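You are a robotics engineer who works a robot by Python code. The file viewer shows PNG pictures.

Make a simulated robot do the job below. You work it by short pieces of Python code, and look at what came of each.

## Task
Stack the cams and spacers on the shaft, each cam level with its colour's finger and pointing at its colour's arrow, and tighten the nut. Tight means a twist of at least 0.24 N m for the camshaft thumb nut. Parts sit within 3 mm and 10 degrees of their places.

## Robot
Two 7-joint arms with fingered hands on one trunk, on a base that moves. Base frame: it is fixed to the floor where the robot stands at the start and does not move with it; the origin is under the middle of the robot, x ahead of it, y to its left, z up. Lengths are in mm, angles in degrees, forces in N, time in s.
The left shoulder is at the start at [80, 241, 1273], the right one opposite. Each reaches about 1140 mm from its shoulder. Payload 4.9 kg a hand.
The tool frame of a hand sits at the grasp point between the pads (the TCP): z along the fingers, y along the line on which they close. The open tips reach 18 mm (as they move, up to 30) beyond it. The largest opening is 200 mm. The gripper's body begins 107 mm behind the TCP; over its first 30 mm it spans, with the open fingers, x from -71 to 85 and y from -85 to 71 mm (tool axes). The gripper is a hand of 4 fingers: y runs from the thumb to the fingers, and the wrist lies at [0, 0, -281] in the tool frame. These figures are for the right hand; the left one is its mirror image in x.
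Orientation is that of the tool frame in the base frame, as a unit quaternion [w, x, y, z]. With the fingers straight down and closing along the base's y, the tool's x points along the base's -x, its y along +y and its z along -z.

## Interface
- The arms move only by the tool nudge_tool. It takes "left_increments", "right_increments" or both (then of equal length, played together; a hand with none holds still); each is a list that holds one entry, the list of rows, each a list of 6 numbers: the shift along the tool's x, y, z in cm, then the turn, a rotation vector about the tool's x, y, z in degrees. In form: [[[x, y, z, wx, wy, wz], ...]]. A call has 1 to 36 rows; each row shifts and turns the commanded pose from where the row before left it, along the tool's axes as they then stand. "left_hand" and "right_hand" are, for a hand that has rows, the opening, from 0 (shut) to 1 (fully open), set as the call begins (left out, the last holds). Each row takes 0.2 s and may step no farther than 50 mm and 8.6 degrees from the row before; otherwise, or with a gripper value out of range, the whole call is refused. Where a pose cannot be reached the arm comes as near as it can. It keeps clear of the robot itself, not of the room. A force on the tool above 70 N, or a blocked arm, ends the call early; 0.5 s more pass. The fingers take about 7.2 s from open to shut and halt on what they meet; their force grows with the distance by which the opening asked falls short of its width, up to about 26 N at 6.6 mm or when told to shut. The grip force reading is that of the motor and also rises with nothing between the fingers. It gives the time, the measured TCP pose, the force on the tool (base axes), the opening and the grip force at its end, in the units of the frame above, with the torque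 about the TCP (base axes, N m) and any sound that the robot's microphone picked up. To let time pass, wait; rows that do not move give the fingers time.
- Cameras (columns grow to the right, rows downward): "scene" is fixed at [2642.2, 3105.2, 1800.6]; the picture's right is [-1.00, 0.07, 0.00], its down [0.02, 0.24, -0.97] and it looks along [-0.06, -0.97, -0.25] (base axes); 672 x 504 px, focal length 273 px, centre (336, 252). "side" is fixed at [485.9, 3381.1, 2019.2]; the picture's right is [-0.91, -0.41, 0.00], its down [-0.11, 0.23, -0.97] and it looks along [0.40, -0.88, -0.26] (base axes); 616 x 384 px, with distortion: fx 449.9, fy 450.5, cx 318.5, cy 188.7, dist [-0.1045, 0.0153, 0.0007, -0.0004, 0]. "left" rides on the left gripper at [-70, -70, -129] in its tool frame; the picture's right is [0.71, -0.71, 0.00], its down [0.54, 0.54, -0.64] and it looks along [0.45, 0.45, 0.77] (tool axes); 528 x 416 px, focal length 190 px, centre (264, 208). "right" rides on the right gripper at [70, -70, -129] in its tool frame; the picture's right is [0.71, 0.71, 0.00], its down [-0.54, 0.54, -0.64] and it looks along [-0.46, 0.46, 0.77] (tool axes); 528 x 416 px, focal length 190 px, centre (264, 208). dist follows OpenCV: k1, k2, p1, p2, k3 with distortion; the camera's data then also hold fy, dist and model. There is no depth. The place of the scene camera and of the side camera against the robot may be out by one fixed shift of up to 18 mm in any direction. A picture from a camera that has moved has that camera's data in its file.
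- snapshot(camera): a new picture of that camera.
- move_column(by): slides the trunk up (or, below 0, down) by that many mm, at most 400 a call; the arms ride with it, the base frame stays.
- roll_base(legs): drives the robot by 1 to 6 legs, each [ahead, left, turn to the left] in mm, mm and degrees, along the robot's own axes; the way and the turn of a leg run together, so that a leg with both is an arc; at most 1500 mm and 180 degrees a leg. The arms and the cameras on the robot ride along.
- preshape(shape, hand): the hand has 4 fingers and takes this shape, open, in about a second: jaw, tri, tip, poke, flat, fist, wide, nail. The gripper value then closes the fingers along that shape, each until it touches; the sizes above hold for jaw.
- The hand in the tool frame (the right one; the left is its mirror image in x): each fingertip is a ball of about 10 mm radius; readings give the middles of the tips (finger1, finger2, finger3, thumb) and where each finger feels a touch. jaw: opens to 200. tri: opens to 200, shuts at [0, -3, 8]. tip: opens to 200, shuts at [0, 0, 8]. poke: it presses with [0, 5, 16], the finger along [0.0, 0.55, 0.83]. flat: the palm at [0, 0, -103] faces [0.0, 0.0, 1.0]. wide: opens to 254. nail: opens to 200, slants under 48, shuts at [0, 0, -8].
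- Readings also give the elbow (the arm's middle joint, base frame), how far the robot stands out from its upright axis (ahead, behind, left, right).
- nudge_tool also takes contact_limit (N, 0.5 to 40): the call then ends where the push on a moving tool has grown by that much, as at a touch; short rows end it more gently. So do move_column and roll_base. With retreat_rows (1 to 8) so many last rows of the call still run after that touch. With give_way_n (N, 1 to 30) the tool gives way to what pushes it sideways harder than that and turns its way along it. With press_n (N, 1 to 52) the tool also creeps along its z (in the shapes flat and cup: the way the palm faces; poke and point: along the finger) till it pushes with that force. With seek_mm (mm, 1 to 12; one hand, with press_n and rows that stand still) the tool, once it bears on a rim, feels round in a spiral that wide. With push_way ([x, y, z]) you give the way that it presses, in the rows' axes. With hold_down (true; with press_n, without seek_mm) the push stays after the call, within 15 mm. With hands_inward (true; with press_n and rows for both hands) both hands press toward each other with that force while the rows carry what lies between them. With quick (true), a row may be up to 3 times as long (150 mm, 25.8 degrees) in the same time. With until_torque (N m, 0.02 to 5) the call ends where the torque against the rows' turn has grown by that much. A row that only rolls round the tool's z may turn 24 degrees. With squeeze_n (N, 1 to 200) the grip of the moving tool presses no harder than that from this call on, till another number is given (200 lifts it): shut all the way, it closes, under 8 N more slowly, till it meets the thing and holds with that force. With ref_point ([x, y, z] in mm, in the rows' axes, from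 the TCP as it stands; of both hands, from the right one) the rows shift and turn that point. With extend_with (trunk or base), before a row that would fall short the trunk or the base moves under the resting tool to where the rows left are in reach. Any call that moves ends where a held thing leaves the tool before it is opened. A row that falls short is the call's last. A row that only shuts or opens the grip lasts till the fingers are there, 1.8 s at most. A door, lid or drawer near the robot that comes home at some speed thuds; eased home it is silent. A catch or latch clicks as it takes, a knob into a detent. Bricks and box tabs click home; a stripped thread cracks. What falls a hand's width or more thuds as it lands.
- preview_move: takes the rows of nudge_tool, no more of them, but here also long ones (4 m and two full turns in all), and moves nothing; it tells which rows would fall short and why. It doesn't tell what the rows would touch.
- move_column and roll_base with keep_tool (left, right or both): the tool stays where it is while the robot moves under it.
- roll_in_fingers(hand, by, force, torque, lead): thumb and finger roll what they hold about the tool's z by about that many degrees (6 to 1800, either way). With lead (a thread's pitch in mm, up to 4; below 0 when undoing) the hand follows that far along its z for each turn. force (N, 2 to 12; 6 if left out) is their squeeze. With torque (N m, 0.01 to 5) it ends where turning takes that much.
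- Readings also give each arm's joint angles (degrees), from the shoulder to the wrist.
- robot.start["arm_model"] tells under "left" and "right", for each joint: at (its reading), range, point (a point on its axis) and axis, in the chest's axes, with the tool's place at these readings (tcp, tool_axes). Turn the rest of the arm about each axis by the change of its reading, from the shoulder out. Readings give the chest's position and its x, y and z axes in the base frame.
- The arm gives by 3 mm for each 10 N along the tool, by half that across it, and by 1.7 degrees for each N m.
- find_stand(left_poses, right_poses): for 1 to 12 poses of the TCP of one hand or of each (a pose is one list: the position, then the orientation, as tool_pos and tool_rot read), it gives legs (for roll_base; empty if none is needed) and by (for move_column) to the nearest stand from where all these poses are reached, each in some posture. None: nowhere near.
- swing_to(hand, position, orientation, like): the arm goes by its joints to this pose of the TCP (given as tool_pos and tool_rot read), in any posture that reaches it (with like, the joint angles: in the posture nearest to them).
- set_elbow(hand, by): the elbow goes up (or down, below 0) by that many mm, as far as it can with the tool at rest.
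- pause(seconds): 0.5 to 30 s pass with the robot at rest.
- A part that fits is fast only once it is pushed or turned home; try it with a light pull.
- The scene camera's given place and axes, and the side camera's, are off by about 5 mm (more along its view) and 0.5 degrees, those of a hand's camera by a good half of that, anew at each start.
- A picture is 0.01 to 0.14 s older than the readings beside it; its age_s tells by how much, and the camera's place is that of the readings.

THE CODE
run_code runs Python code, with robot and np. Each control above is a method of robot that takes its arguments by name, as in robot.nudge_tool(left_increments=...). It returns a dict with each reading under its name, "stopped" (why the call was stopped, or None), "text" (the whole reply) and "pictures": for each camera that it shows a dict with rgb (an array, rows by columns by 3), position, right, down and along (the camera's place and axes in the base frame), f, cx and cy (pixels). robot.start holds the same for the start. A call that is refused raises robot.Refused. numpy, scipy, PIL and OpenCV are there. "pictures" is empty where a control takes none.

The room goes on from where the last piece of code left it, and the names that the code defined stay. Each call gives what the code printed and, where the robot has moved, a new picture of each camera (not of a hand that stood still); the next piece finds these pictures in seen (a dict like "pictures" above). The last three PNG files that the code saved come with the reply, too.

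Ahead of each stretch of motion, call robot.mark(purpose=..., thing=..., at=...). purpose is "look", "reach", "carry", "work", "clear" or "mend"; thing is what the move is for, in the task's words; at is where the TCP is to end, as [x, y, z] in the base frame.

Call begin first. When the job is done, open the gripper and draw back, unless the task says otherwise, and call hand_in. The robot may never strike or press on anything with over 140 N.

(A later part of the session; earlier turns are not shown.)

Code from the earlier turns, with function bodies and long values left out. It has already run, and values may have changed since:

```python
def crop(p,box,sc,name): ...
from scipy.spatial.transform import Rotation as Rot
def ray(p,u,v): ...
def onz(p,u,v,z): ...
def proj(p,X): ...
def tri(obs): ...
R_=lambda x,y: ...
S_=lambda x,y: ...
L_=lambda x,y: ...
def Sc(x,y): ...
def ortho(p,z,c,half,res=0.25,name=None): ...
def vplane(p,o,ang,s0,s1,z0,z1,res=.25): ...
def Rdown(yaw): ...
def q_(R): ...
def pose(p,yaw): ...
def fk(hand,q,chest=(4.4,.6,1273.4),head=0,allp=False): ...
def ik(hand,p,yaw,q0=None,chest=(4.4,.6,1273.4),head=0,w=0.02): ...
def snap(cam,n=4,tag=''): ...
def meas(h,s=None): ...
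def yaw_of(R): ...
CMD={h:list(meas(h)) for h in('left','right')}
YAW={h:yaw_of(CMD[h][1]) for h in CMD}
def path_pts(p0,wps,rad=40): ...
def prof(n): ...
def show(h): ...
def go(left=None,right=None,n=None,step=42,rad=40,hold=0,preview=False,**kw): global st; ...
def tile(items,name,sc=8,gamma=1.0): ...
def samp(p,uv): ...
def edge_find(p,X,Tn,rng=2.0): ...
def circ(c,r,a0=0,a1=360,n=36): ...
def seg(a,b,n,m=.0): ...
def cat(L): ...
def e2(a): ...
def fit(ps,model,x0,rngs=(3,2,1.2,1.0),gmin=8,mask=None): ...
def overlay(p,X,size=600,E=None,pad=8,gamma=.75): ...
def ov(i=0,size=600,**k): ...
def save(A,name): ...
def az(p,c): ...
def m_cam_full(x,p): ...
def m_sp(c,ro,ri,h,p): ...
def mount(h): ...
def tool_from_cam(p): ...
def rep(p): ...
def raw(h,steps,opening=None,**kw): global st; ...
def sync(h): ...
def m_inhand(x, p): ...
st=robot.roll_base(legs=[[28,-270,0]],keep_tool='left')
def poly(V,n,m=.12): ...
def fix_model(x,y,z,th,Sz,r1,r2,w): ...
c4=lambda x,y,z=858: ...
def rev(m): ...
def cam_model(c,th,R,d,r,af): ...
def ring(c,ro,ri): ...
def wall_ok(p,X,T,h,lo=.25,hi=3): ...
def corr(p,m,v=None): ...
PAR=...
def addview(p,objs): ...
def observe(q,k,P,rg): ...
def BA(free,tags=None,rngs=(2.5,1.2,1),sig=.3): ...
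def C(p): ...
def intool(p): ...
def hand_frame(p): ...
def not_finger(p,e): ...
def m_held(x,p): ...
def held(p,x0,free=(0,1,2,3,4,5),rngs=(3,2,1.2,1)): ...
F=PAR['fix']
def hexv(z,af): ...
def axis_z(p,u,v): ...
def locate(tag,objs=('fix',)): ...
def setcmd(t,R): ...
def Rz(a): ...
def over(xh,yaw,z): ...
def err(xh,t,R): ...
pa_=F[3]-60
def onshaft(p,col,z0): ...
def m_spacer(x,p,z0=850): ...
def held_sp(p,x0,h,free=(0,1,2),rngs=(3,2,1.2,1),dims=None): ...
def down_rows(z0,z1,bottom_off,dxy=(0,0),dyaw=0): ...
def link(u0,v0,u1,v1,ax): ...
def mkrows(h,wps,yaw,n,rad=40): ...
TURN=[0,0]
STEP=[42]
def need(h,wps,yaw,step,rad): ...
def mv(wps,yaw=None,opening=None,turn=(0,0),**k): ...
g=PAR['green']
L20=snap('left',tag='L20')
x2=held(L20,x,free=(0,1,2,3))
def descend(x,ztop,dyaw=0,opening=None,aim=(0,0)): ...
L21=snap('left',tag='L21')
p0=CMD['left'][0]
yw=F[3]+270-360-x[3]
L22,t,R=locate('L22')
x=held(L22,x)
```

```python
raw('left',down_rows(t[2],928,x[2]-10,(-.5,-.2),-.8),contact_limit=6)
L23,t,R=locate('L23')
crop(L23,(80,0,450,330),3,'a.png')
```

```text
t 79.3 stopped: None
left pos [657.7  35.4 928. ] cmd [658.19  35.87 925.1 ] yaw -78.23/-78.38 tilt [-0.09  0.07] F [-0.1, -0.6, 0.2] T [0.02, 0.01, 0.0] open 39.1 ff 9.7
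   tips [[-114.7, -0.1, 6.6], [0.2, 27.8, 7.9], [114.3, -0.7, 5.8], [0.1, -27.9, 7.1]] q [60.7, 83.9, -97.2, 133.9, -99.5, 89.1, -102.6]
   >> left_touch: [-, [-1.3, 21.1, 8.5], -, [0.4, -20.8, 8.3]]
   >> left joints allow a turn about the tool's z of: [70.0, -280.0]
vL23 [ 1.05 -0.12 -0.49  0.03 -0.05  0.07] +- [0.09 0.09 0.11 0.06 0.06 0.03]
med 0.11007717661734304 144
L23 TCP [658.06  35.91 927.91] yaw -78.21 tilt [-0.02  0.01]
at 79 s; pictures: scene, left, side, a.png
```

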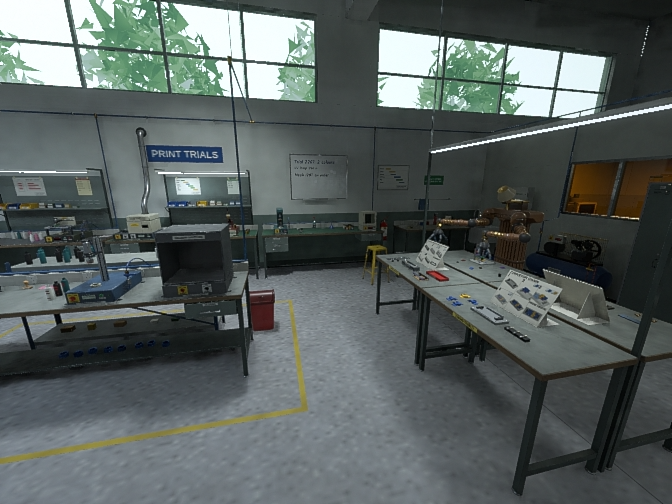

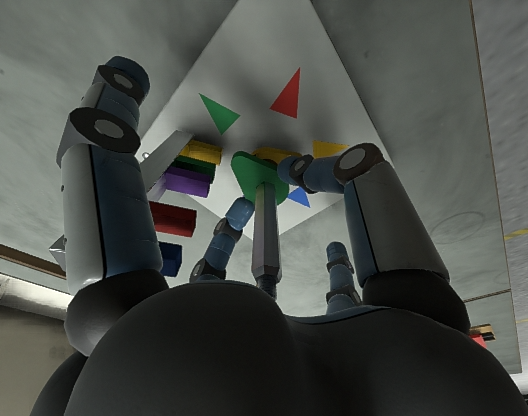

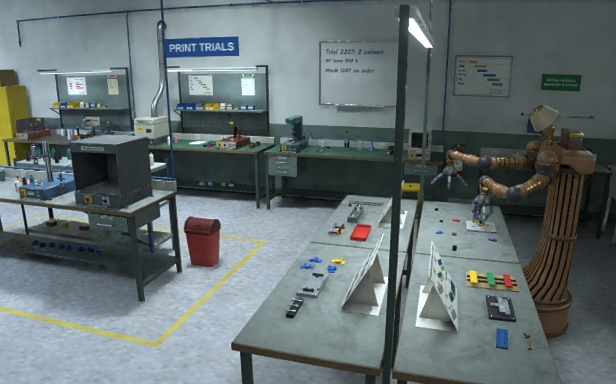

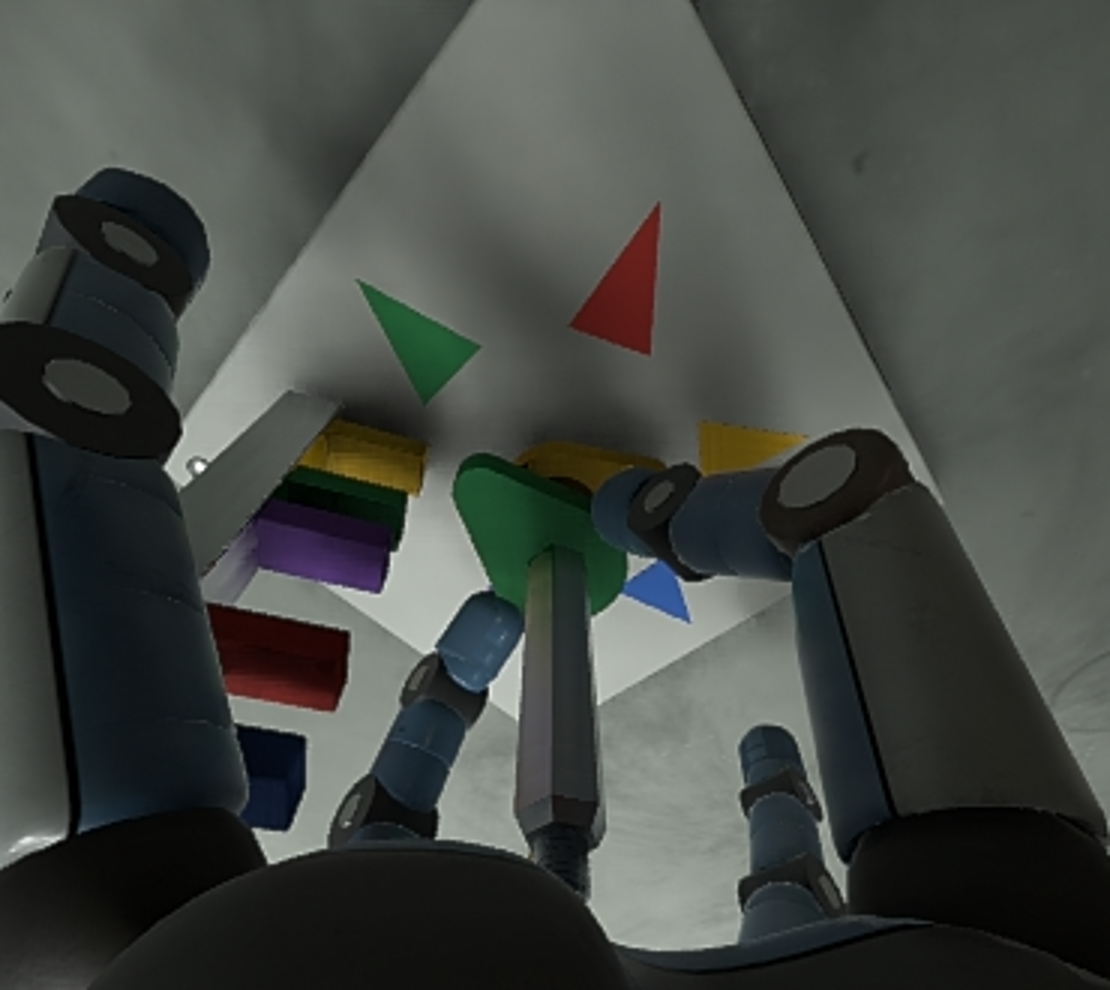

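```python
q=C(L23);FB={}
for k,(a,b) in dict(yellow=(427,443),green=(408,491),purple=(391,527),red=(349,630),blue=(306,736)).items():
    o,d=ray(q,80+a/3,b/3);nl=e2(pa_+90);tt=(-7.5-(o-[F[0],F[1],0])@nl)/(d@nl);X=o+tt*d;FB[k]=X[2];print(k,'finger bottom',Rz(-pa_).apply(X-[F[0],F[1],0]))
q=C(L21);rC=fit(q,m_spacer,[*onz(q,30,147,860)[:2],10],rngs=(3,2,1.2,1),gmin=3);print('C',rC)
robot.mark(purpose='clear',thing='green cam',at=[658,36,1060])
raw('left',[[0,0,0]]*3,opening=52)
L24,t,R=locate('L24');x=held(L24,[0,-1.5,-11,-3,0,0]);print('green top',err(x,t,R),'nose',yaw_of(R)+x[3])
robot.mark(purpose='reach',thing='10 mm spacer',at=[952,21,869])
p0=CMD['left'][0];g=rC[0];assert np.hypot(g[0]-952,g[1]-20)<10
mv([[p0[0],p0[1],1070],[g[0],g[1],1070],[g[0],g[1],900]],-50,48,turn=(125,60),rad=60)
L25=snap('left',tag='L25');rep(L25)
t,R=C(L25)['T'];x=held_sp(L25,[0,0,860-t[2],0,0,0],10,free=(0,1));x2=held_sp(L25,x,10);save([ov(pad=15)],'a.png')
print(fit(C(L25),m_spacer,rC[0],rngs=(2,1.2,1),gmin=3))
```

```text
yellow finger bottom [ 47.91  -7.5  877.2 ]
green finger bottom [ 47.64  -7.5  910.82]
purple finger bottom [ 48.11  -7.5  930.91]
red finger bottom [ 47.87  -7.5  971.39]
blue finger bottom [ 47.67  -7.5  998.45]
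C (array([952.27,  21.11,   9.85]), 0.116, 71)
t 81.1 stopped: None
left pos [657.6  35.5 928.1] cmd [658.19  35.87 925.1 ] yaw -78.23/-78.38 tilt [-0.09  0.07] F [0.0, 0.5, 0.5] T [0.02, -0.02, 0.01] open 52.0 ff 0.0
   tips [[-146.1, 0.0, -12.5], [0.0, 35.1, 8.7], [144.7, -0.9, -11.6], [-0.5, -35.7, 8.5]] q [60.7, 83.9, -97.2, 133.9, -99.5, 89.1, -102.6]
   >> left_mean force: [-0.04, 0.15, -0.15]
   >> right_mean force: [-0.05, -0.07, -0.06]
   >> left joints allow a turn about the tool's z of: [70.0, -280.0]
vL24 [ 0.92 -0.12 -0.78  0.04 -0.08  0.05] +- [0.09 0.09 0.11 0.06 0.06 0.03]
med 0.11574626150058917 141
L24 TCP [657.85  36.03 927.74] yaw -78.22 tilt [0.02 0.03]
L24 held [  0.1   -1.32 -10.42  -3.44   0.91   0.83] 0.105 88
green top [ -0.09   0.27 917.32] nose -81.666023266984
t 85.0 rows 17 stopped: None
left pos [950.7  19.5 901.4] cmd [952.27  21.11 900.  ] yaw -50.05/-50.00 tilt [ 0.01 -0.26] F [0.6, 0.6, -0.4] T [0.0, 0.02, 0.0] open 47.2 ff 0.1
   tips [[-146.1, 0.0, -12.5], [0.4, 33.9, 8.2], [143.0, -0.3, -11.4], [0.6, -34.6, 7.7]] q [33.4, 83.7, -94.2, 81.7, -95.8, 84.5, -99.4]
   >> left joints allow a turn about the tool's z of: [70.0, -280.0]
L25 camTCP [950.35  21.64 901.24] yaw -50.07 tilt [ 0.07 -0.22] | -cmd [-1.91  0.53  1.24] | -read [-0.35  2.14 -0.16]
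L25 held [  0.18   1.4  -41.24   0.     0.     0.  ] 0.196 69
L25 held [ -0.45   2.1  -43.09   0.     0.     0.  ] 0.187 71
(array([951.64,  22.58,   9.24]), 0.194, 76)
at 85 s; pictures: scene, left, side, a.png
```

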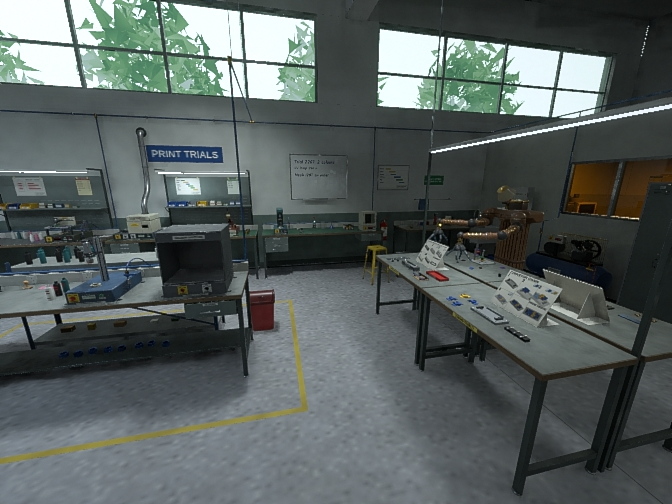

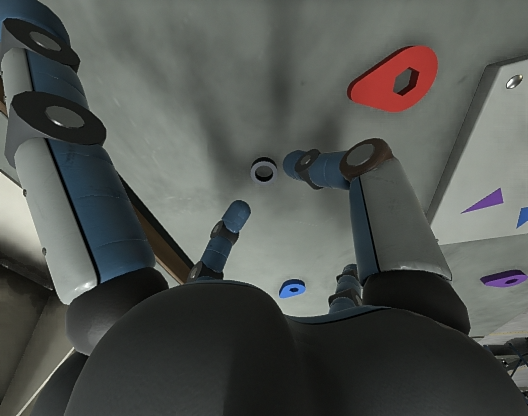

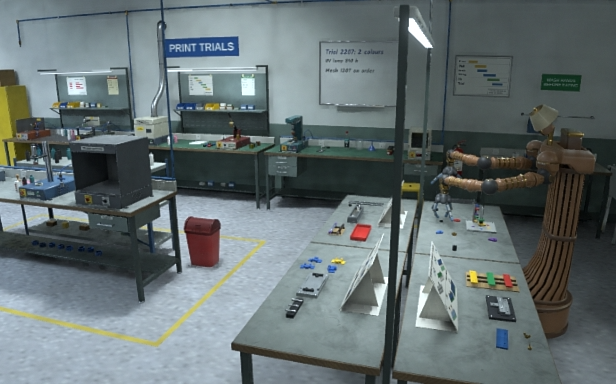

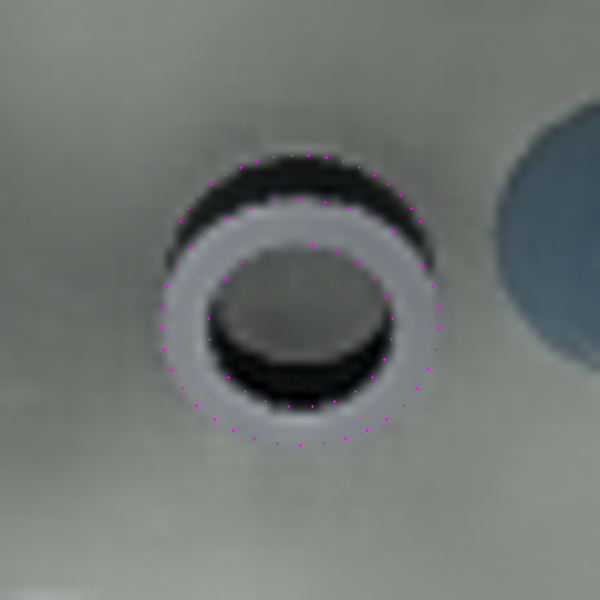

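```python
q=C(L25);PAR['red']=fit(q,lambda x,p:cam_model([x[0],x[1],860],x[2],*PAR['cs']),[*onz(q,406,82,860)[:2],5],rngs=(3,2,1,1))[0];print('red',PAR['red'])
descend(np.array([0,1.6,-41.6]),-8.9,opening=42,aim=(0,-.4))
raw('left',[[0,0,0]]*5,opening=16,squeeze_n=10)
L26=snap('left',tag='L26');rep(L26);x=held_sp(L26,[0,0,-9,0,0,0],10);x=held_sp(L26,x,10,free=(0,1,2,4,5));save([ov(pad=15)],'a.png')
```

```text
red [837.1  -47.3    6.14]
t 87.2 stopped: None
left pos [953.3  21.3 869.6] cmd [953.8  22.4 867.3] yaw -50.05/-50.00 tilt [ 0.01 -0.26] F [-0.7, -0.1, 0.0] T [0.01, 0.02, 0.0] open 42.5 ff 0.1
   tips [[-146.1, 0.0, -12.5], [-0.1, 31.6, 8.1], [145.8, 0.2, -12.7], [0.1, -31.4, 8.2]] q [32.9, 81.8, -95.8, 80.0, -97.3, 82.5, -100.1]
   >> left joints allow a turn about the tool's z of: [70.0, -280.0]
t 89.1 stopped: None
left pos [953.2  21.2 869.4] cmd [953.8  22.4 867.3] yaw -50.05/-50.00 tilt [ 0.01 -0.26] F [-0.6, -0.4, -0.1] T [-0.01, -0.01, 0.01] open 24.6 ff 10.4
   tips [[-116.9, 0.2, 4.7], [0.2, 19.4, 7.0], [118.3, -0.1, 6.6], [0.0, -20.2, 7.3]] q [32.9, 81.8, -95.8, 80.0, -97.3, 82.5, -100.1]
   >> left_mean force: [-0.07, -0.24, -0.1]
   >> left_touch: [-, [-2.0, 12.4, 8.6], -, [1.2, -13.1, 10.2]]
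   >> right_mean force: [-0.29, -0.01, -0.1]
   >> left joints allow a turn about the tool's z of: [70.0, -280.0]
L26 camTCP [952.89  21.63 869.54] yaw -50.09 tilt [ 0.07 -0.22] | -cmd [-0.91 -0.76  2.24] | -read [-0.31  0.43  0.14]
L26 held [ 0.4  -1.61 -8.25  0.    0.    0.  ] 0.196 38
L26 held [ 0.04 -1.33 -9.27  0.    1.89  2.52] 0.103 38
at 89 s; pictures: scene, left, side, a.png
```

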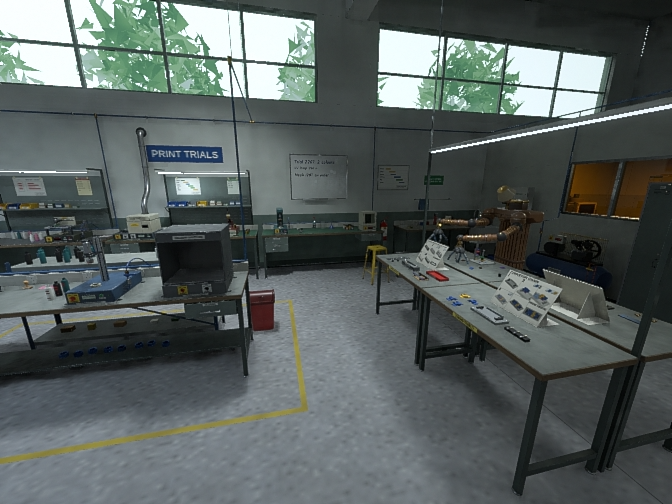

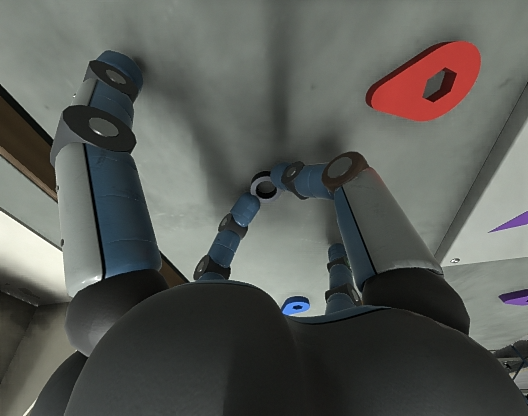

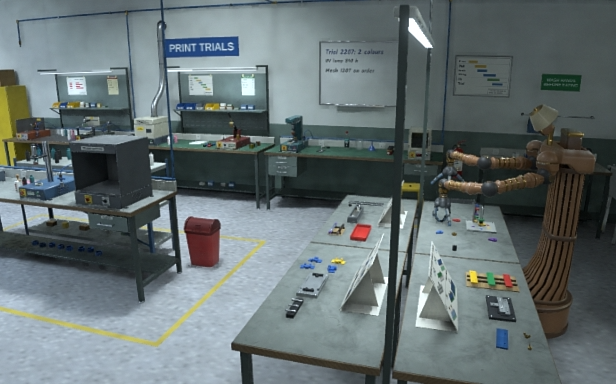

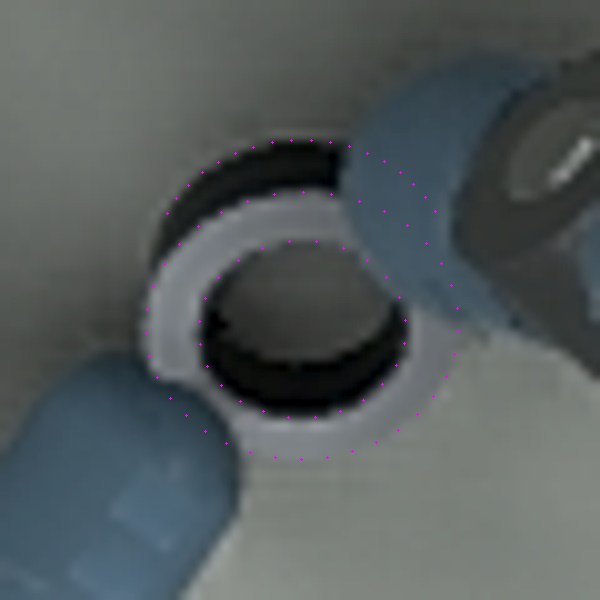

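```python
robot.mark(purpose='carry',thing='10 mm spacer',at=[657,36,938])
p0=CMD['left'][0];yw=-21
mv([[p0[0],p0[1],1066],over(x,yw,1066),over(x,yw,1040)],yw,turn=(50,20),rad=100)
L27,t,R=locate('L27');x=held_sp(L27,x,10,free=(0,1,2,4,5));print('err',err(x,t,R));save([ov(pad=20)],'a.png')
```

```text
t 92.5 rows 15 stopped: None
left pos [ 658.    35.8 1042.1] cmd [ 657.11   36.66 1040.  ] yaw -20.87/-21.00 tilt [ 0.07 -0.25] F [-0.2, -0.5, -0.3] T [-0.04, 0.01, 0.0] open 22.5 ff 10.2
   tips [[-116.5, -0.5, 5.5], [0.3, 15.0, 4.1], [116.3, -0.5, 5.2], [0.5, -15.4, 6.1]] q [60.7, 93.3, -84.0, 134.5, -83.6, 91.7, -44.8]
   >> left_touch: [-, [0.0, 7.3, 8.1], -, [3.1, -15.7, 17.6]]
   >> left joints allow a turn about the tool's z of: [120.0, -220.0]
vL27 [-0.17  0.8   0.3   0.03 -0.01  0.08] +- [0.23 0.22 0.18 0.07 0.07 0.04]
med 0.11578475809156707 174
L27 TCP [ 656.18   36.48 1040.97] yaw -20.83 tilt [ 0.01 -0.17]
L27 held [ -3.16   3.48 -15.67   0.    -0.87 -18.36] 0.126 17
err [  -2.2     5.4  1025.29]
at 93 s; pictures: scene, left, side, a.png
```

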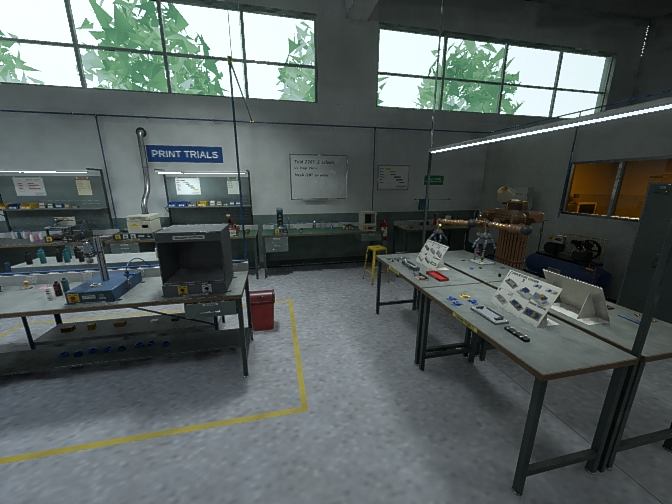

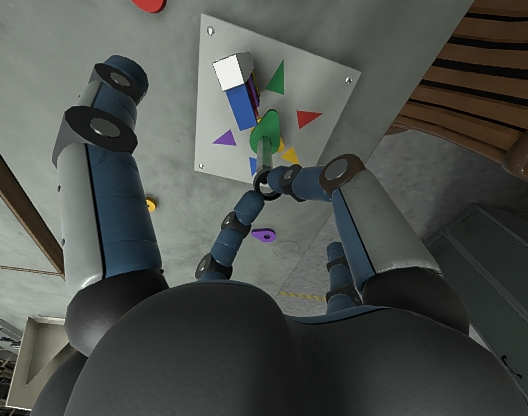

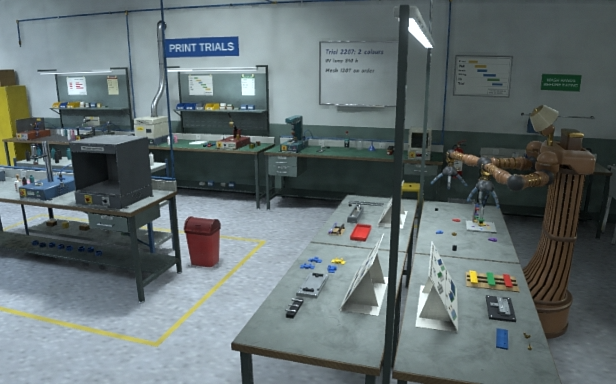

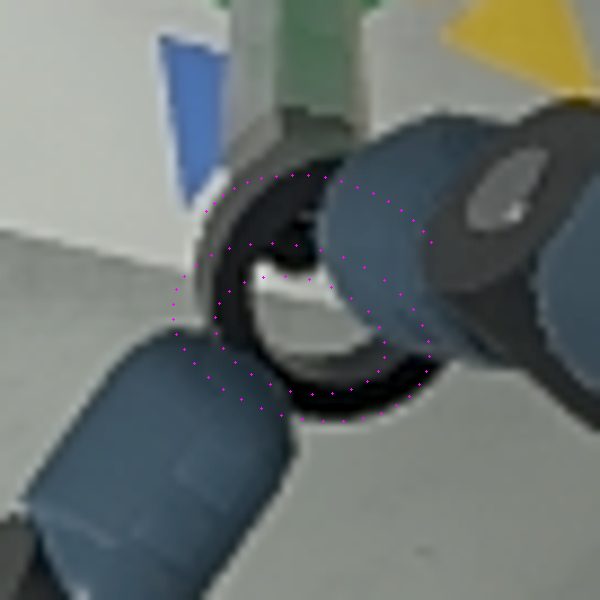

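```python
def m_tilt(x,p):
    ro,ri=PAR['ss'];X,T=cat([ring([0,0,0],ro,ri),circ([0,0,-10],ro,-20,75,14),circ([0,0,-10],ri,140,250,12)])
    R=Rot.from_rotvec(np.radians([x[4],x[3],0]));return R.apply(X)+x[:3],R.apply(T)
hf=hand_frame(L27);res=[]
for y0 in (-6,-4):
  for z0 in (-11,-14):
    for r0 in (20,30):
      for p0_ in (-15,-5,5):
        r=fit(hf,m_tilt,[-1,y0,z0,p0_,r0],rngs=(3,2,1.2,1),gmin=4,mask=not_finger);res.append(r)
res.sort(key=lambda r:-r[2]/(r[1]+.1))
for r in res[:6]:print(r)
fit(hf,m_tilt,res[0][0],rngs=(1,),gmin=4,mask=not_finger);save([ov(pad=10,size=800,gamma=.6)],'a.png')
print(st['text'])
```

```text
(array([ 3.59, -8.52, -7.04, 19.47, 25.22]), 0.068, 28)
(array([ -0.89,  -6.42, -12.11,   1.18,  28.44]), 0.078, 27)
(array([ -0.65,  -5.49, -12.03,   4.08,  22.04]), 0.102, 29)
(array([ -0.76,  -5.43, -12.19,   3.69,  22.13]), 0.11, 29)
(array([ -0.75,  -5.38, -12.17,   3.9 ,  21.99]), 0.119, 30)
(array([ -0.73,  -5.5 , -12.14,   3.64,  22.03]), 0.132, 30)
time_s: 92.5
left_tool_pos: [658.0, 35.8, 1042.1]
left_tool_rot: [0.001, 0.181, 0.983, -0.002]
left_force: [-0.2, -0.5, -0.3]
left_torque: [-0.04, 0.01, 0.0]
left_opening: 22.5
left_finger_force: 10.2
left_shape: tip
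left_fingertips: [[-116.5, -0.5, 5.5], [0.3, 15.0, 4.1], [116.3, -0.5, 5.2], [0.5, -15.4, 6.1]]
left_touch: [-, [0.0, 7.3, 8.1], -, [3.1, -15.7, 17.6]]
left_joint angles: [60.7, 93.3, -84.0, 134.5, -83.6, 91.7, -44.8]
left_elbow: [445.7, 395.7, 1308.4]
right_tool_pos: [987.5, -517.5, 999.4]
right_tool_rot: [-0.001, -0.07, 0.998, 0.0]
right_force: [0.3, 0.5, -0.6]
right_torque: [0.02, 0.01, 0.03]
right_opening: 57.3
right_finger_force: 0.1
right_shape: tip
right_fingertips: [[146.5, 0.2, -14.3], [0.2, 37.3, 7.6], [-146.3, 0.2, -15.2], [-0.3, -37.8, 7.7]]
right_joint angles: [-31.5, 91.8, 90.8, 89.4, 88.3, 89.1, 32.2]
right_elbow: [685.8, -233.2, 1288.1]
left joints allow a turn about the tool's z of: [120.0, -220.0]
trunk travel left (down, up): [-291.0, 549.0]
robot x, y, heading: [199.4, -255.2, 8.1]
stands out: [903.0, 300.0, 684.0, 462.0]
chest position: [205.2, -254.1, 1275.4]
chest axes: [[0.9902, 0.1395, -0.0051], [-0.1395, 0.9902, -0.0013], [0.0048, 0.002, 1.0]]
at 93 s; pictures: a.png
```

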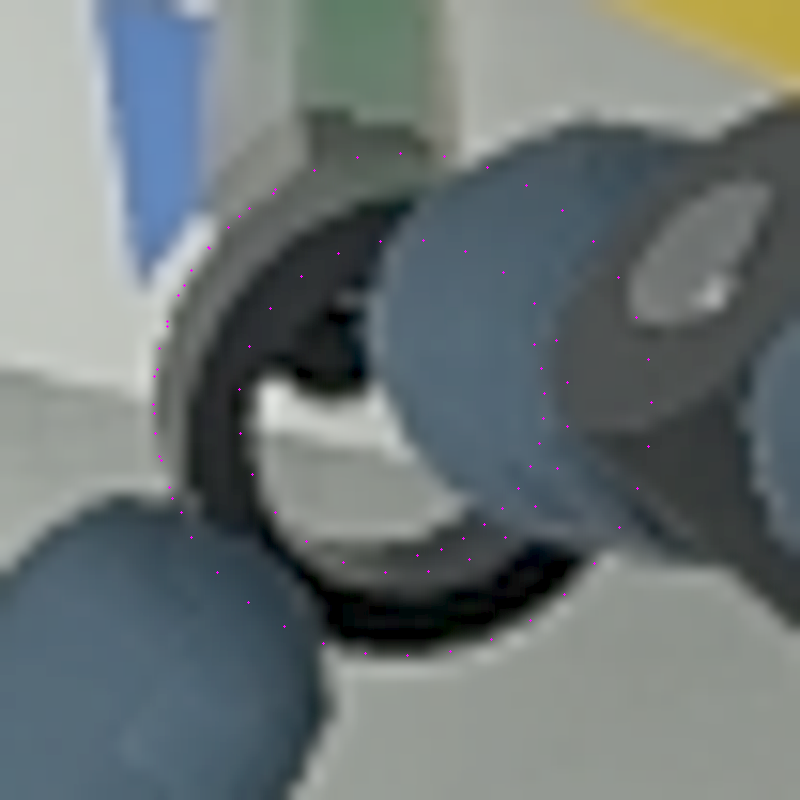

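```python
def rows_about(c_hand,c_goal,dR,n):
    """turn the hand by dR (base) about the held point c_hand (hand frame), shifting that point by c_goal"""
    p,R=CMD['left'];ct=Rdown(0).inv().apply(c_hand);c=p+R.apply(ct);R0=R;rows=[]
    for u in prof(n):
        Rn=Rot.from_rotvec(dR.as_rotvec()*u)*R0;pn=c+u*np.array(c_goal)-Rn.apply(ct)
        rows.append([float(a) for a in np.r_[R.inv().apply(pn-p)/10,np.degrees((R.inv()*Rn).as_rotvec())]]);p,R=pn,Rn
    return rows,p,R
xt=np.array([-.75,-5.45,-12.1,3.8,22.]);Rs=Rot.from_rotvec(np.radians([xt[4],xt[3],0]))
t,R=C(L27)['T'];H=R*Rdown(0).inv();mid=xt[:3]+Rs.apply([0,0,-5]);e=err(mid,t,R);nrm=(H*Rs).apply([0,0,1]);ax=np.cross(nrm,[0,0,1])
dR=Rot.from_rotvec(ax/np.linalg.norm(ax)*np.arccos(nrm[2]));print(e,np.degrees(dR.as_rotvec()))
rows,pn,Rn=rows_about(mid,[-e[0],-e[1],-2],dR,5)
pv=robot.preview_move(left_increments=[rows])['text'];print(pv);assert 'every row is in reach' in pv
robot.mark(purpose='mend',thing='10 mm spacer',at=[float(a) for a in pn-[0,0,12]])
st=robot.nudge_tool(left_increments=[rows]);CMD['left']=[pn,Rn];print(st['stopped']);show('left')
L28,t,R=locate('L28');r=fit(hand_frame(L28),m_tilt,xt,rngs=(2,1.2,1),gmin=4,mask=not_finger);print(r)
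for xx in (xt,r[0]):
    Rs=Rot.from_rotvec(np.radians([xx[4],xx[3],0]));print('mid err',err(xx[:3]+Rs.apply([0,0,-5]),t,R),'tilt',np.degrees((R*Rdown(0).inv()*Rs).apply([0,0,1])[:2]))
save([ov(pad=20,size=800,gamma=.6)],'a.png')
```

```text
[  -2.76   -1.94 1024.26] [-21.74   4.28   0.  ]
every row is in reach
left fingertips at the last pose, as now bent (base frame): [[769.0, 2.0, 1039.0], [666.0, 55.0, 1027.0], [552.0, 82.0, 1025.0], [655.0, 28.0, 1038.0]]
None
left pos [ 662.3   44.8 1036.6] cmd [ 661.04   44.54 1035.5 ] yaw -21.86/-21.00 tilt [ -4.4  -21.14] F [0.1, -0.1, -0.1] T [-0.01, -0.02, 0.0] open 20.5 ff 9.8
   tips [[-116.5, -0.5, 5.5], [0.7, 14.7, 5.8], [116.3, -0.5, 5.2], [0.5, -15.4, 6.1]] q [70.2, 82.2, -81.7, 127.1, -73.8, 87.6, -61.6]
   >> left_touch: [-, [-0.1, 7.3, 7.8], -, [5.1, -15.5, 17.5]]
   >> left joints allow a turn about the tool's z of: [110.0, -240.0]
vL28 [-0.23 -1.09 -0.37 -0.03  0.01  0.05] +- [0.23 0.24 0.21 0.07 0.07 0.04]
med 0.10179277640416111 139
L28 TCP [ 660.54   44.47 1037.08] yaw -21.78 tilt [ -4.41 -21.31]
(array([ -0.38,  -5.26, -11.37,   3.84,  17.03]), 0.104, 33)
mid err [   0.35    0.14 1022.89] tilt [ 0.17 -0.04]
mid err [   0.65    0.04 1023.53] tilt [1.98 4.58]
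at 94 s; pictures: scene, left, side, a.png
```

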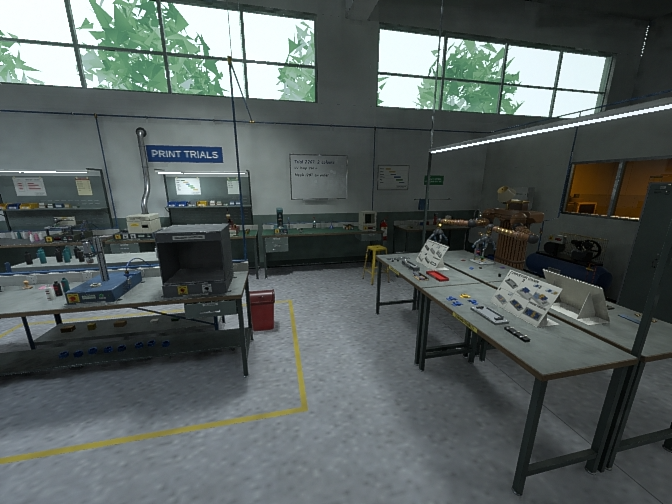

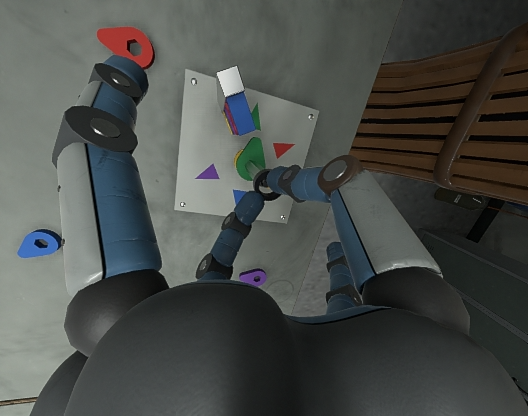

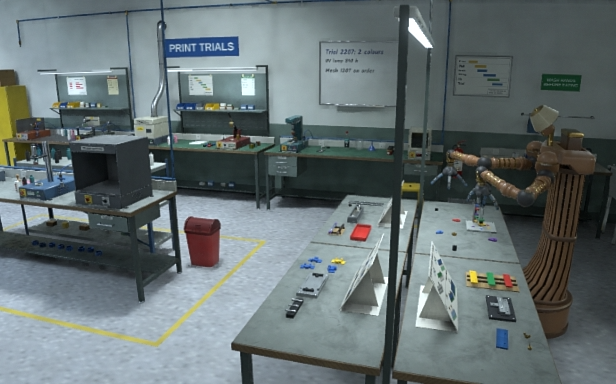

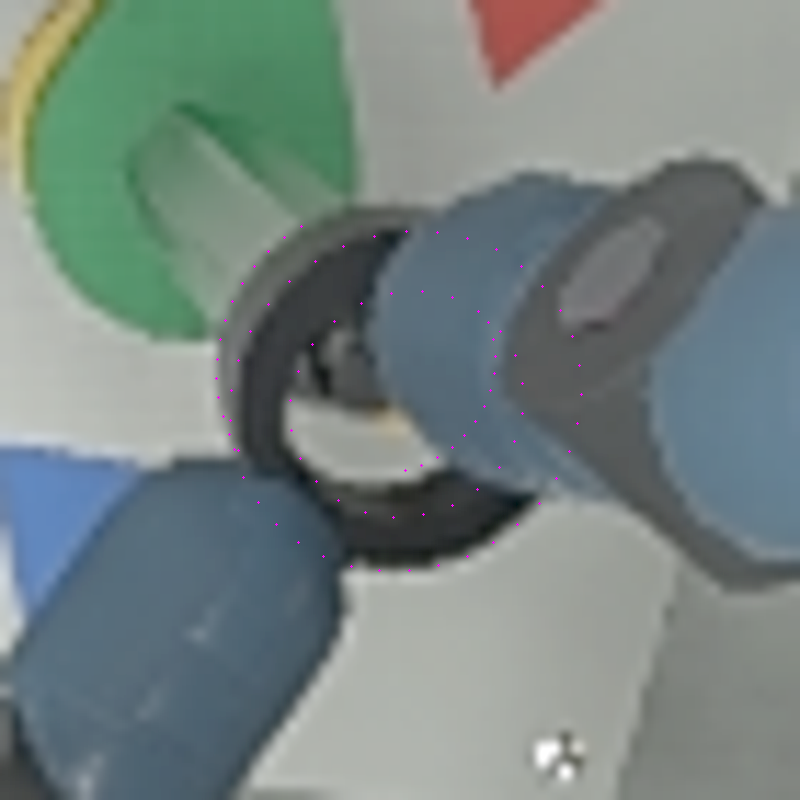

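```python
raw('left',[[-.4,-.1,-2.5],[0,0,-3],[0,0,-2.5],[0,0,-2],[0,0,-1.5],[0,0,-1],[0,0,-.7]],contact_limit=2.5)
L29,t,R=locate('L29');r=fit(hand_frame(L29),m_tilt,xt,rngs=(2,1.2,1),gmin=4,mask=not_finger);print(r)
Rs=Rot.from_rotvec(np.radians([xt[4],xt[3],0]));print('mid err',err(xt[:3]+Rs.apply([0,0,-5]),t,R))
save([ov(pad=20,size=800,gamma=.6)],'a.png')
```

```text
t 95.6 stopped: None
left pos [ 659.5   44.9 1024.6] cmd [ 660.64   44.44 1022.3 ] yaw -21.77/-21.00 tilt [ -4.29 -21.27] F [0.7, 0.4, 1.1] T [-0.01, 0.01, -0.05] open 21.1 ff 10.1
   tips [[-116.5, -0.5, 5.5], [0.7, 14.7, 5.8], [116.3, -0.5, 5.2], [0.5, -15.4, 6.1]] q [70.6, 81.4, -83.2, 127.5, -75.4, 87.0, -61.8]
   >> left_touch: [-, [-0.2, 8.0, 8.0], -, [4.1, -14.9, 15.7]]
   >> left joints allow a turn about the tool's z of: [110.0, -250.0]
vL29 [ 0.39 -0.89  0.53 -0.02 -0.02  0.12] +- [0.22 0.23 0.2  0.07 0.07 0.04]
med 0.10212890401040764 142
L29 TCP [ 659.08   44.65 1023.95] yaw -21.69 tilt [ -4.39 -21.1 ]
(array([ -0.29,  -5.35, -11.35,   4.55,  18.44]), 0.144, 37)
mid err [  -1.1     0.37 1009.72]
at 96 s; pictures: scene, left, side, a.png
```

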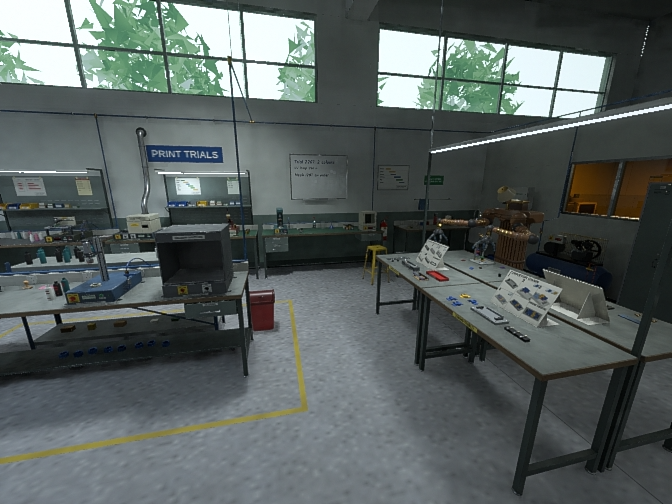

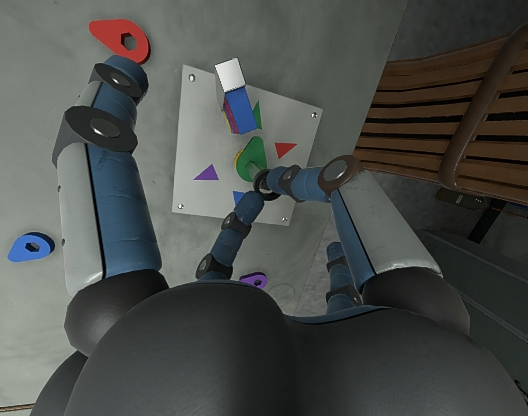

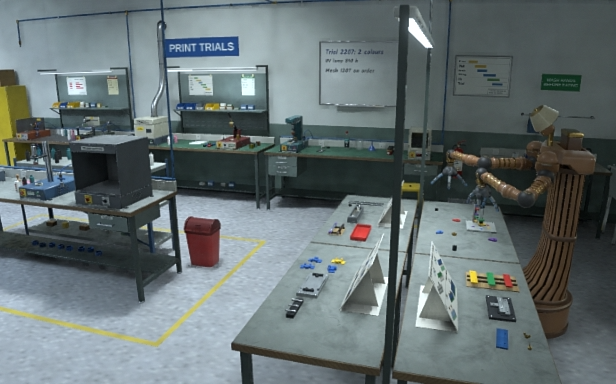

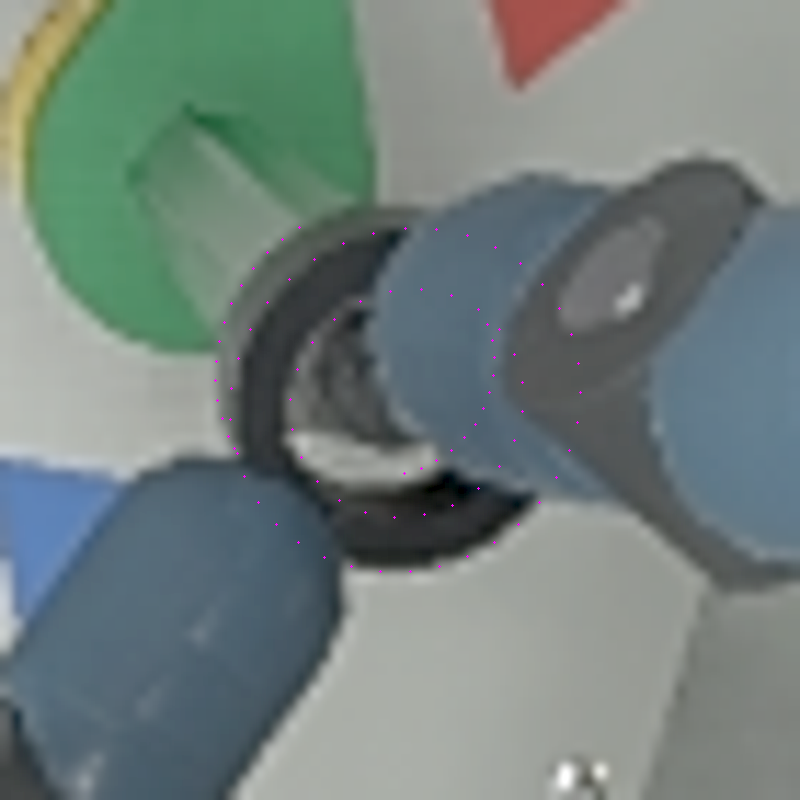

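```python
robot.mark(purpose='clear',thing='10 mm spacer',at=[660,45,1024])
raw('left',[[.8,-.2,0],[0,0,0],[0,0,0],[0,0,0]],opening=46)
L30,t,R=locate('L30');crop(L30,(190,100,340,250),6,'a.png')
```

```text
t 97.8 stopped: None
left pos [ 660.4   45.  1023.4] cmd [ 661.44   44.24 1022.3 ] yaw -21.77/-21.00 tilt [ -4.29 -21.27] F [-0.6, -0.6, 0.3] T [0.01, 0.01, 0.03] open 45.9 ff 0.1
   tips [[-145.4, 0.2, -12.8], [-0.1, 32.2, 7.5], [144.4, 0.1, -12.3], [-0.3, -34.0, 8.0]] q [70.5, 81.4, -83.2, 127.4, -75.4, 87.0, -61.8]
   >> left_mean force: [-0.37, -0.08, 0.27]
   >> right_mean force: [0.0, 0.02, -0.06]
   >> left joints allow a turn about the tool's z of: [110.0, -250.0]
vL30 [ 0.55 -0.96  0.26 -0.03 -0.04  0.05] +- [0.22 0.23 0.2  0.07 0.07 0.04]
med 0.11165355132366965 139
L30 TCP [ 659.93   44.35 1023.62] yaw -21.71 tilt [ -4.42 -21.11]
at 98 s; pictures: scene, left, side, a.png
```

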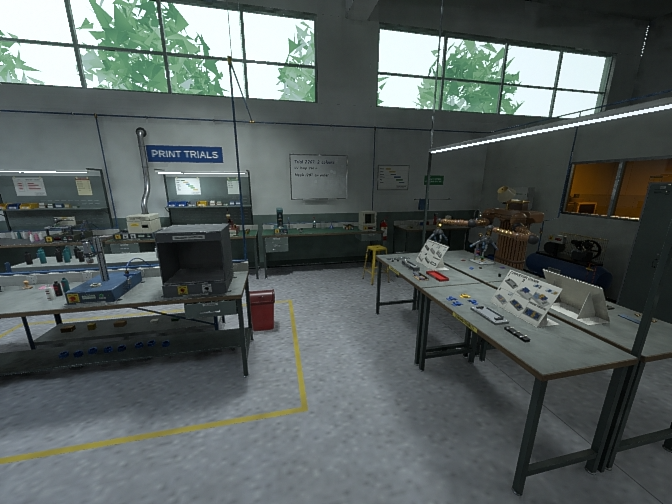

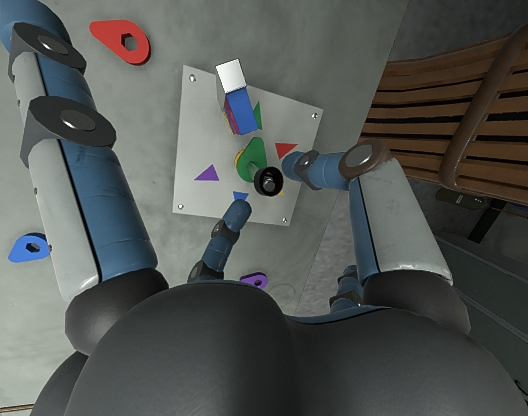

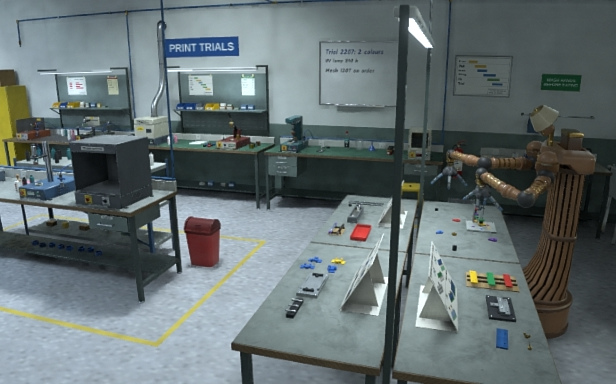

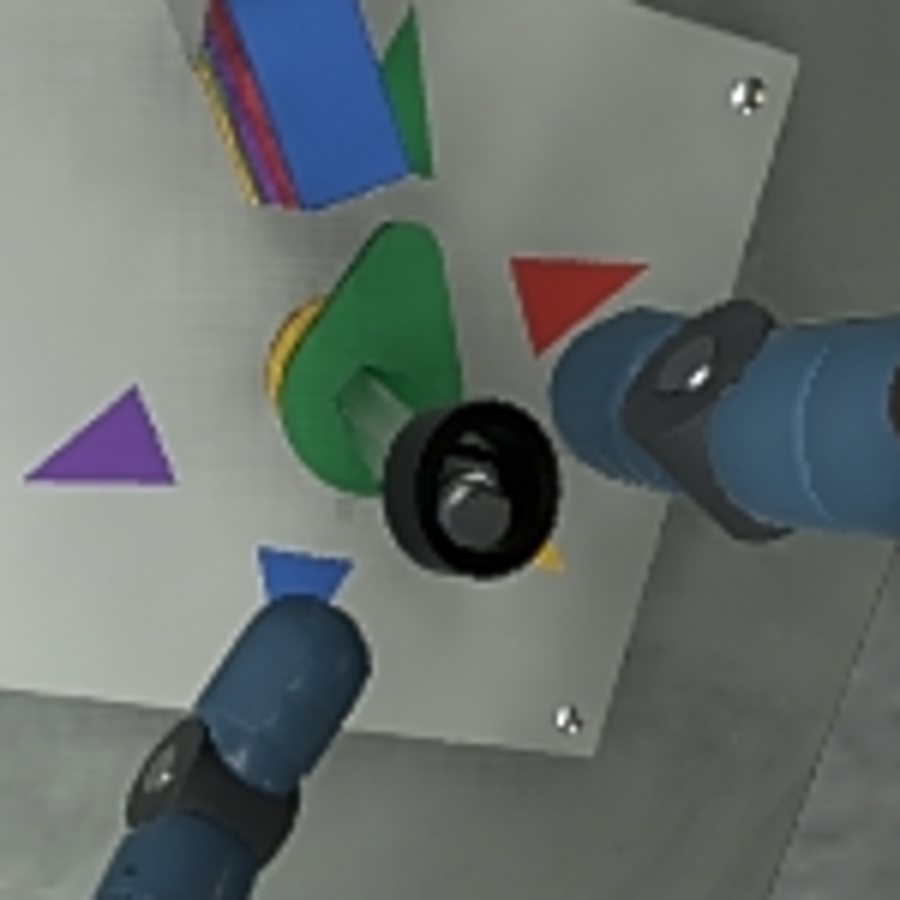

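```python
def m_w(x,p):
    ro,ri=PAR['ss'];X,T=cat([ring([0,0,0],ro,ri),circ([0,0,-10],ro,-35,85,18)])
    R=Rot.from_rotvec(np.radians([x[4],x[3],0]));return R.apply(X)+x[:3]+[F[0],F[1],0],R.apply(T)
q=C(L30);res=[]
for z0 in (1002,1005,1008):
  for r0 in (0,10,20):
    for p0_ in (-25,-15,-5):
        c=onz(q,190+487/6,100+490/6,z0)-[F[0],F[1],0]
        res.append(fit(q,m_w,[*c,p0_,r0],rngs=(2,1.2,1),gmin=3,mask=not_finger))
res.sort(key=lambda r:-r[2]/(r[1]+.1))
for r in res[:6]:print(r,'mid',r[0][:3]+Rot.from_rotvec(np.radians([r[0][4],r[0][3],0])).apply([0,0,-5]))
fit(q,m_w,res[0][0],rngs=(1,),gmin=3,mask=not_finger);save([ov(pad=10,size=700,gamma=.5)],'a.png')
```

```text
(array([  -3.15,   -3.09, 1005.83,  -15.31,   18.71]), 0.103, 68) mid [  -1.85   -1.5  1001.27]
(array([  -3.2 ,   -3.06, 1005.58,  -15.23,   18.61]), 0.104, 68) mid [  -1.91   -1.48 1001.01]
(array([  -3.19,   -3.07, 1005.69,  -15.34,   18.75]), 0.105, 68) mid [  -1.89   -1.48 1001.13]
(array([  -3.21,   -3.06, 1005.58,  -15.23,   18.73]), 0.103, 67) mid [  -1.92   -1.47 1001.02]
(array([  -3.17,   -3.08, 1005.74,  -15.27,   18.69]), 0.107, 68) mid [  -1.88   -1.5  1001.18]
(array([  -3.19,   -3.06, 1005.68,  -15.3 ,   18.67]), 0.107, 68) mid [  -1.89   -1.48 1001.12]
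at 98 s; pictures: a.png
```

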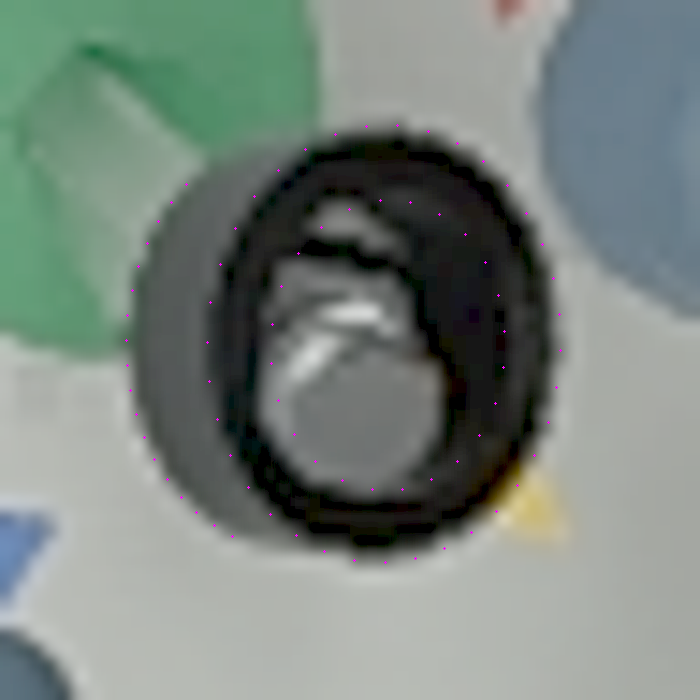

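```python
robot.mark(purpose='mend',thing='10 mm spacer',at=[657,36,1009])
t,R=C(L30)['T'];CMD['left']=[t.copy(),R];YAW['left']=-21.
yw=-35;a=[over([0,-.7],yw,994)]
mv(a,yw,n=7,preview=True)
mv(a,yw,n=7)
L31,t,R=locate('L31');e=err(np.array([0,-.7,-8]),t,R);print('tips mid',e)
assert abs(e[2]-986)<3 and np.hypot(*e[:2])<3.5
raw('left',[[-e[0],-e[1],0],[0,0,0],[0,0,1]]+[[0,0,2]]*7,opening=29.5)
L32,t,R=locate('L32');tile([(L31,264,190,40),(L32,264,190,40)],'a.png',8,.65)
```

```text
every row is in reach
left fingertips at the last pose, as now bent (base frame): [[778.0, -48.0, 1008.0], [677.0, 62.0, 987.0], [541.0, 118.0, 1006.0], [640.0, 8.0, 987.0]]
t 99.5 rows 7 stopped: None
left pos [659.7  34.1 994.8] cmd [657.07  35.98 994.  ] yaw -34.91/-35.00 tilt [ 0.22 -0.07] F [-0.3, 0.1, 0.7] T [0.01, -0.03, -0.01] open 45.9 ff 0.1
   tips [[-145.4, 0.2, -12.8], [-0.1, 32.2, 7.5], [144.3, 0.2, -10.6], [-0.3, -34.0, 8.0]] q [60.4, 89.1, -88.7, 134.7, -90.2, 91.2, -58.6]
   >> left joints allow a turn about the tool's z of: [110.0, -230.0]
vL31 [ 0.72 -0.55  1.44  0.01 -0.02  0.08] +- [0.18 0.17 0.17 0.07 0.07 0.04]
med 0.1190747741781294 126
L31 TCP [659.34  35.65 995.43] yaw -34.73 tilt [ 0.3  -0.18]
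tips mid [  2.31  -0.35 987.43]
t 101.8 stopped: None
left pos [ 656.2   37.  1009.7] cmd [ 654.76   36.33 1009.  ] yaw -34.80/-35.00 tilt [ 0.26 -0.32] F [-0.8, -0.3, -0.5] T [-0.01, 0.02, -0.01] open 28.6 ff 0.0
   tips [[-144.3, 0.0, -12.2], [-0.7, 25.1, 8.1], [146.1, 0.2, -12.6], [-0.2, -24.1, 8.8]] q [61.0, 90.1, -86.9, 135.2, -88.2, 91.7, -58.6]
   >> left joints allow a turn about the tool's z of: [110.0, -230.0]
vL32 [ 0.1  -0.38  0.3  -0.01 -0.06  0.04] +- [0.2  0.18 0.16 0.07 0.07 0.04]
med 0.10315792270823074 152
L32 TCP [ 656.     37.68 1009.54] yaw -34.80 tilt [ 0.22 -0.31]
at 102 s; pictures: scene, left, side, a.png
```

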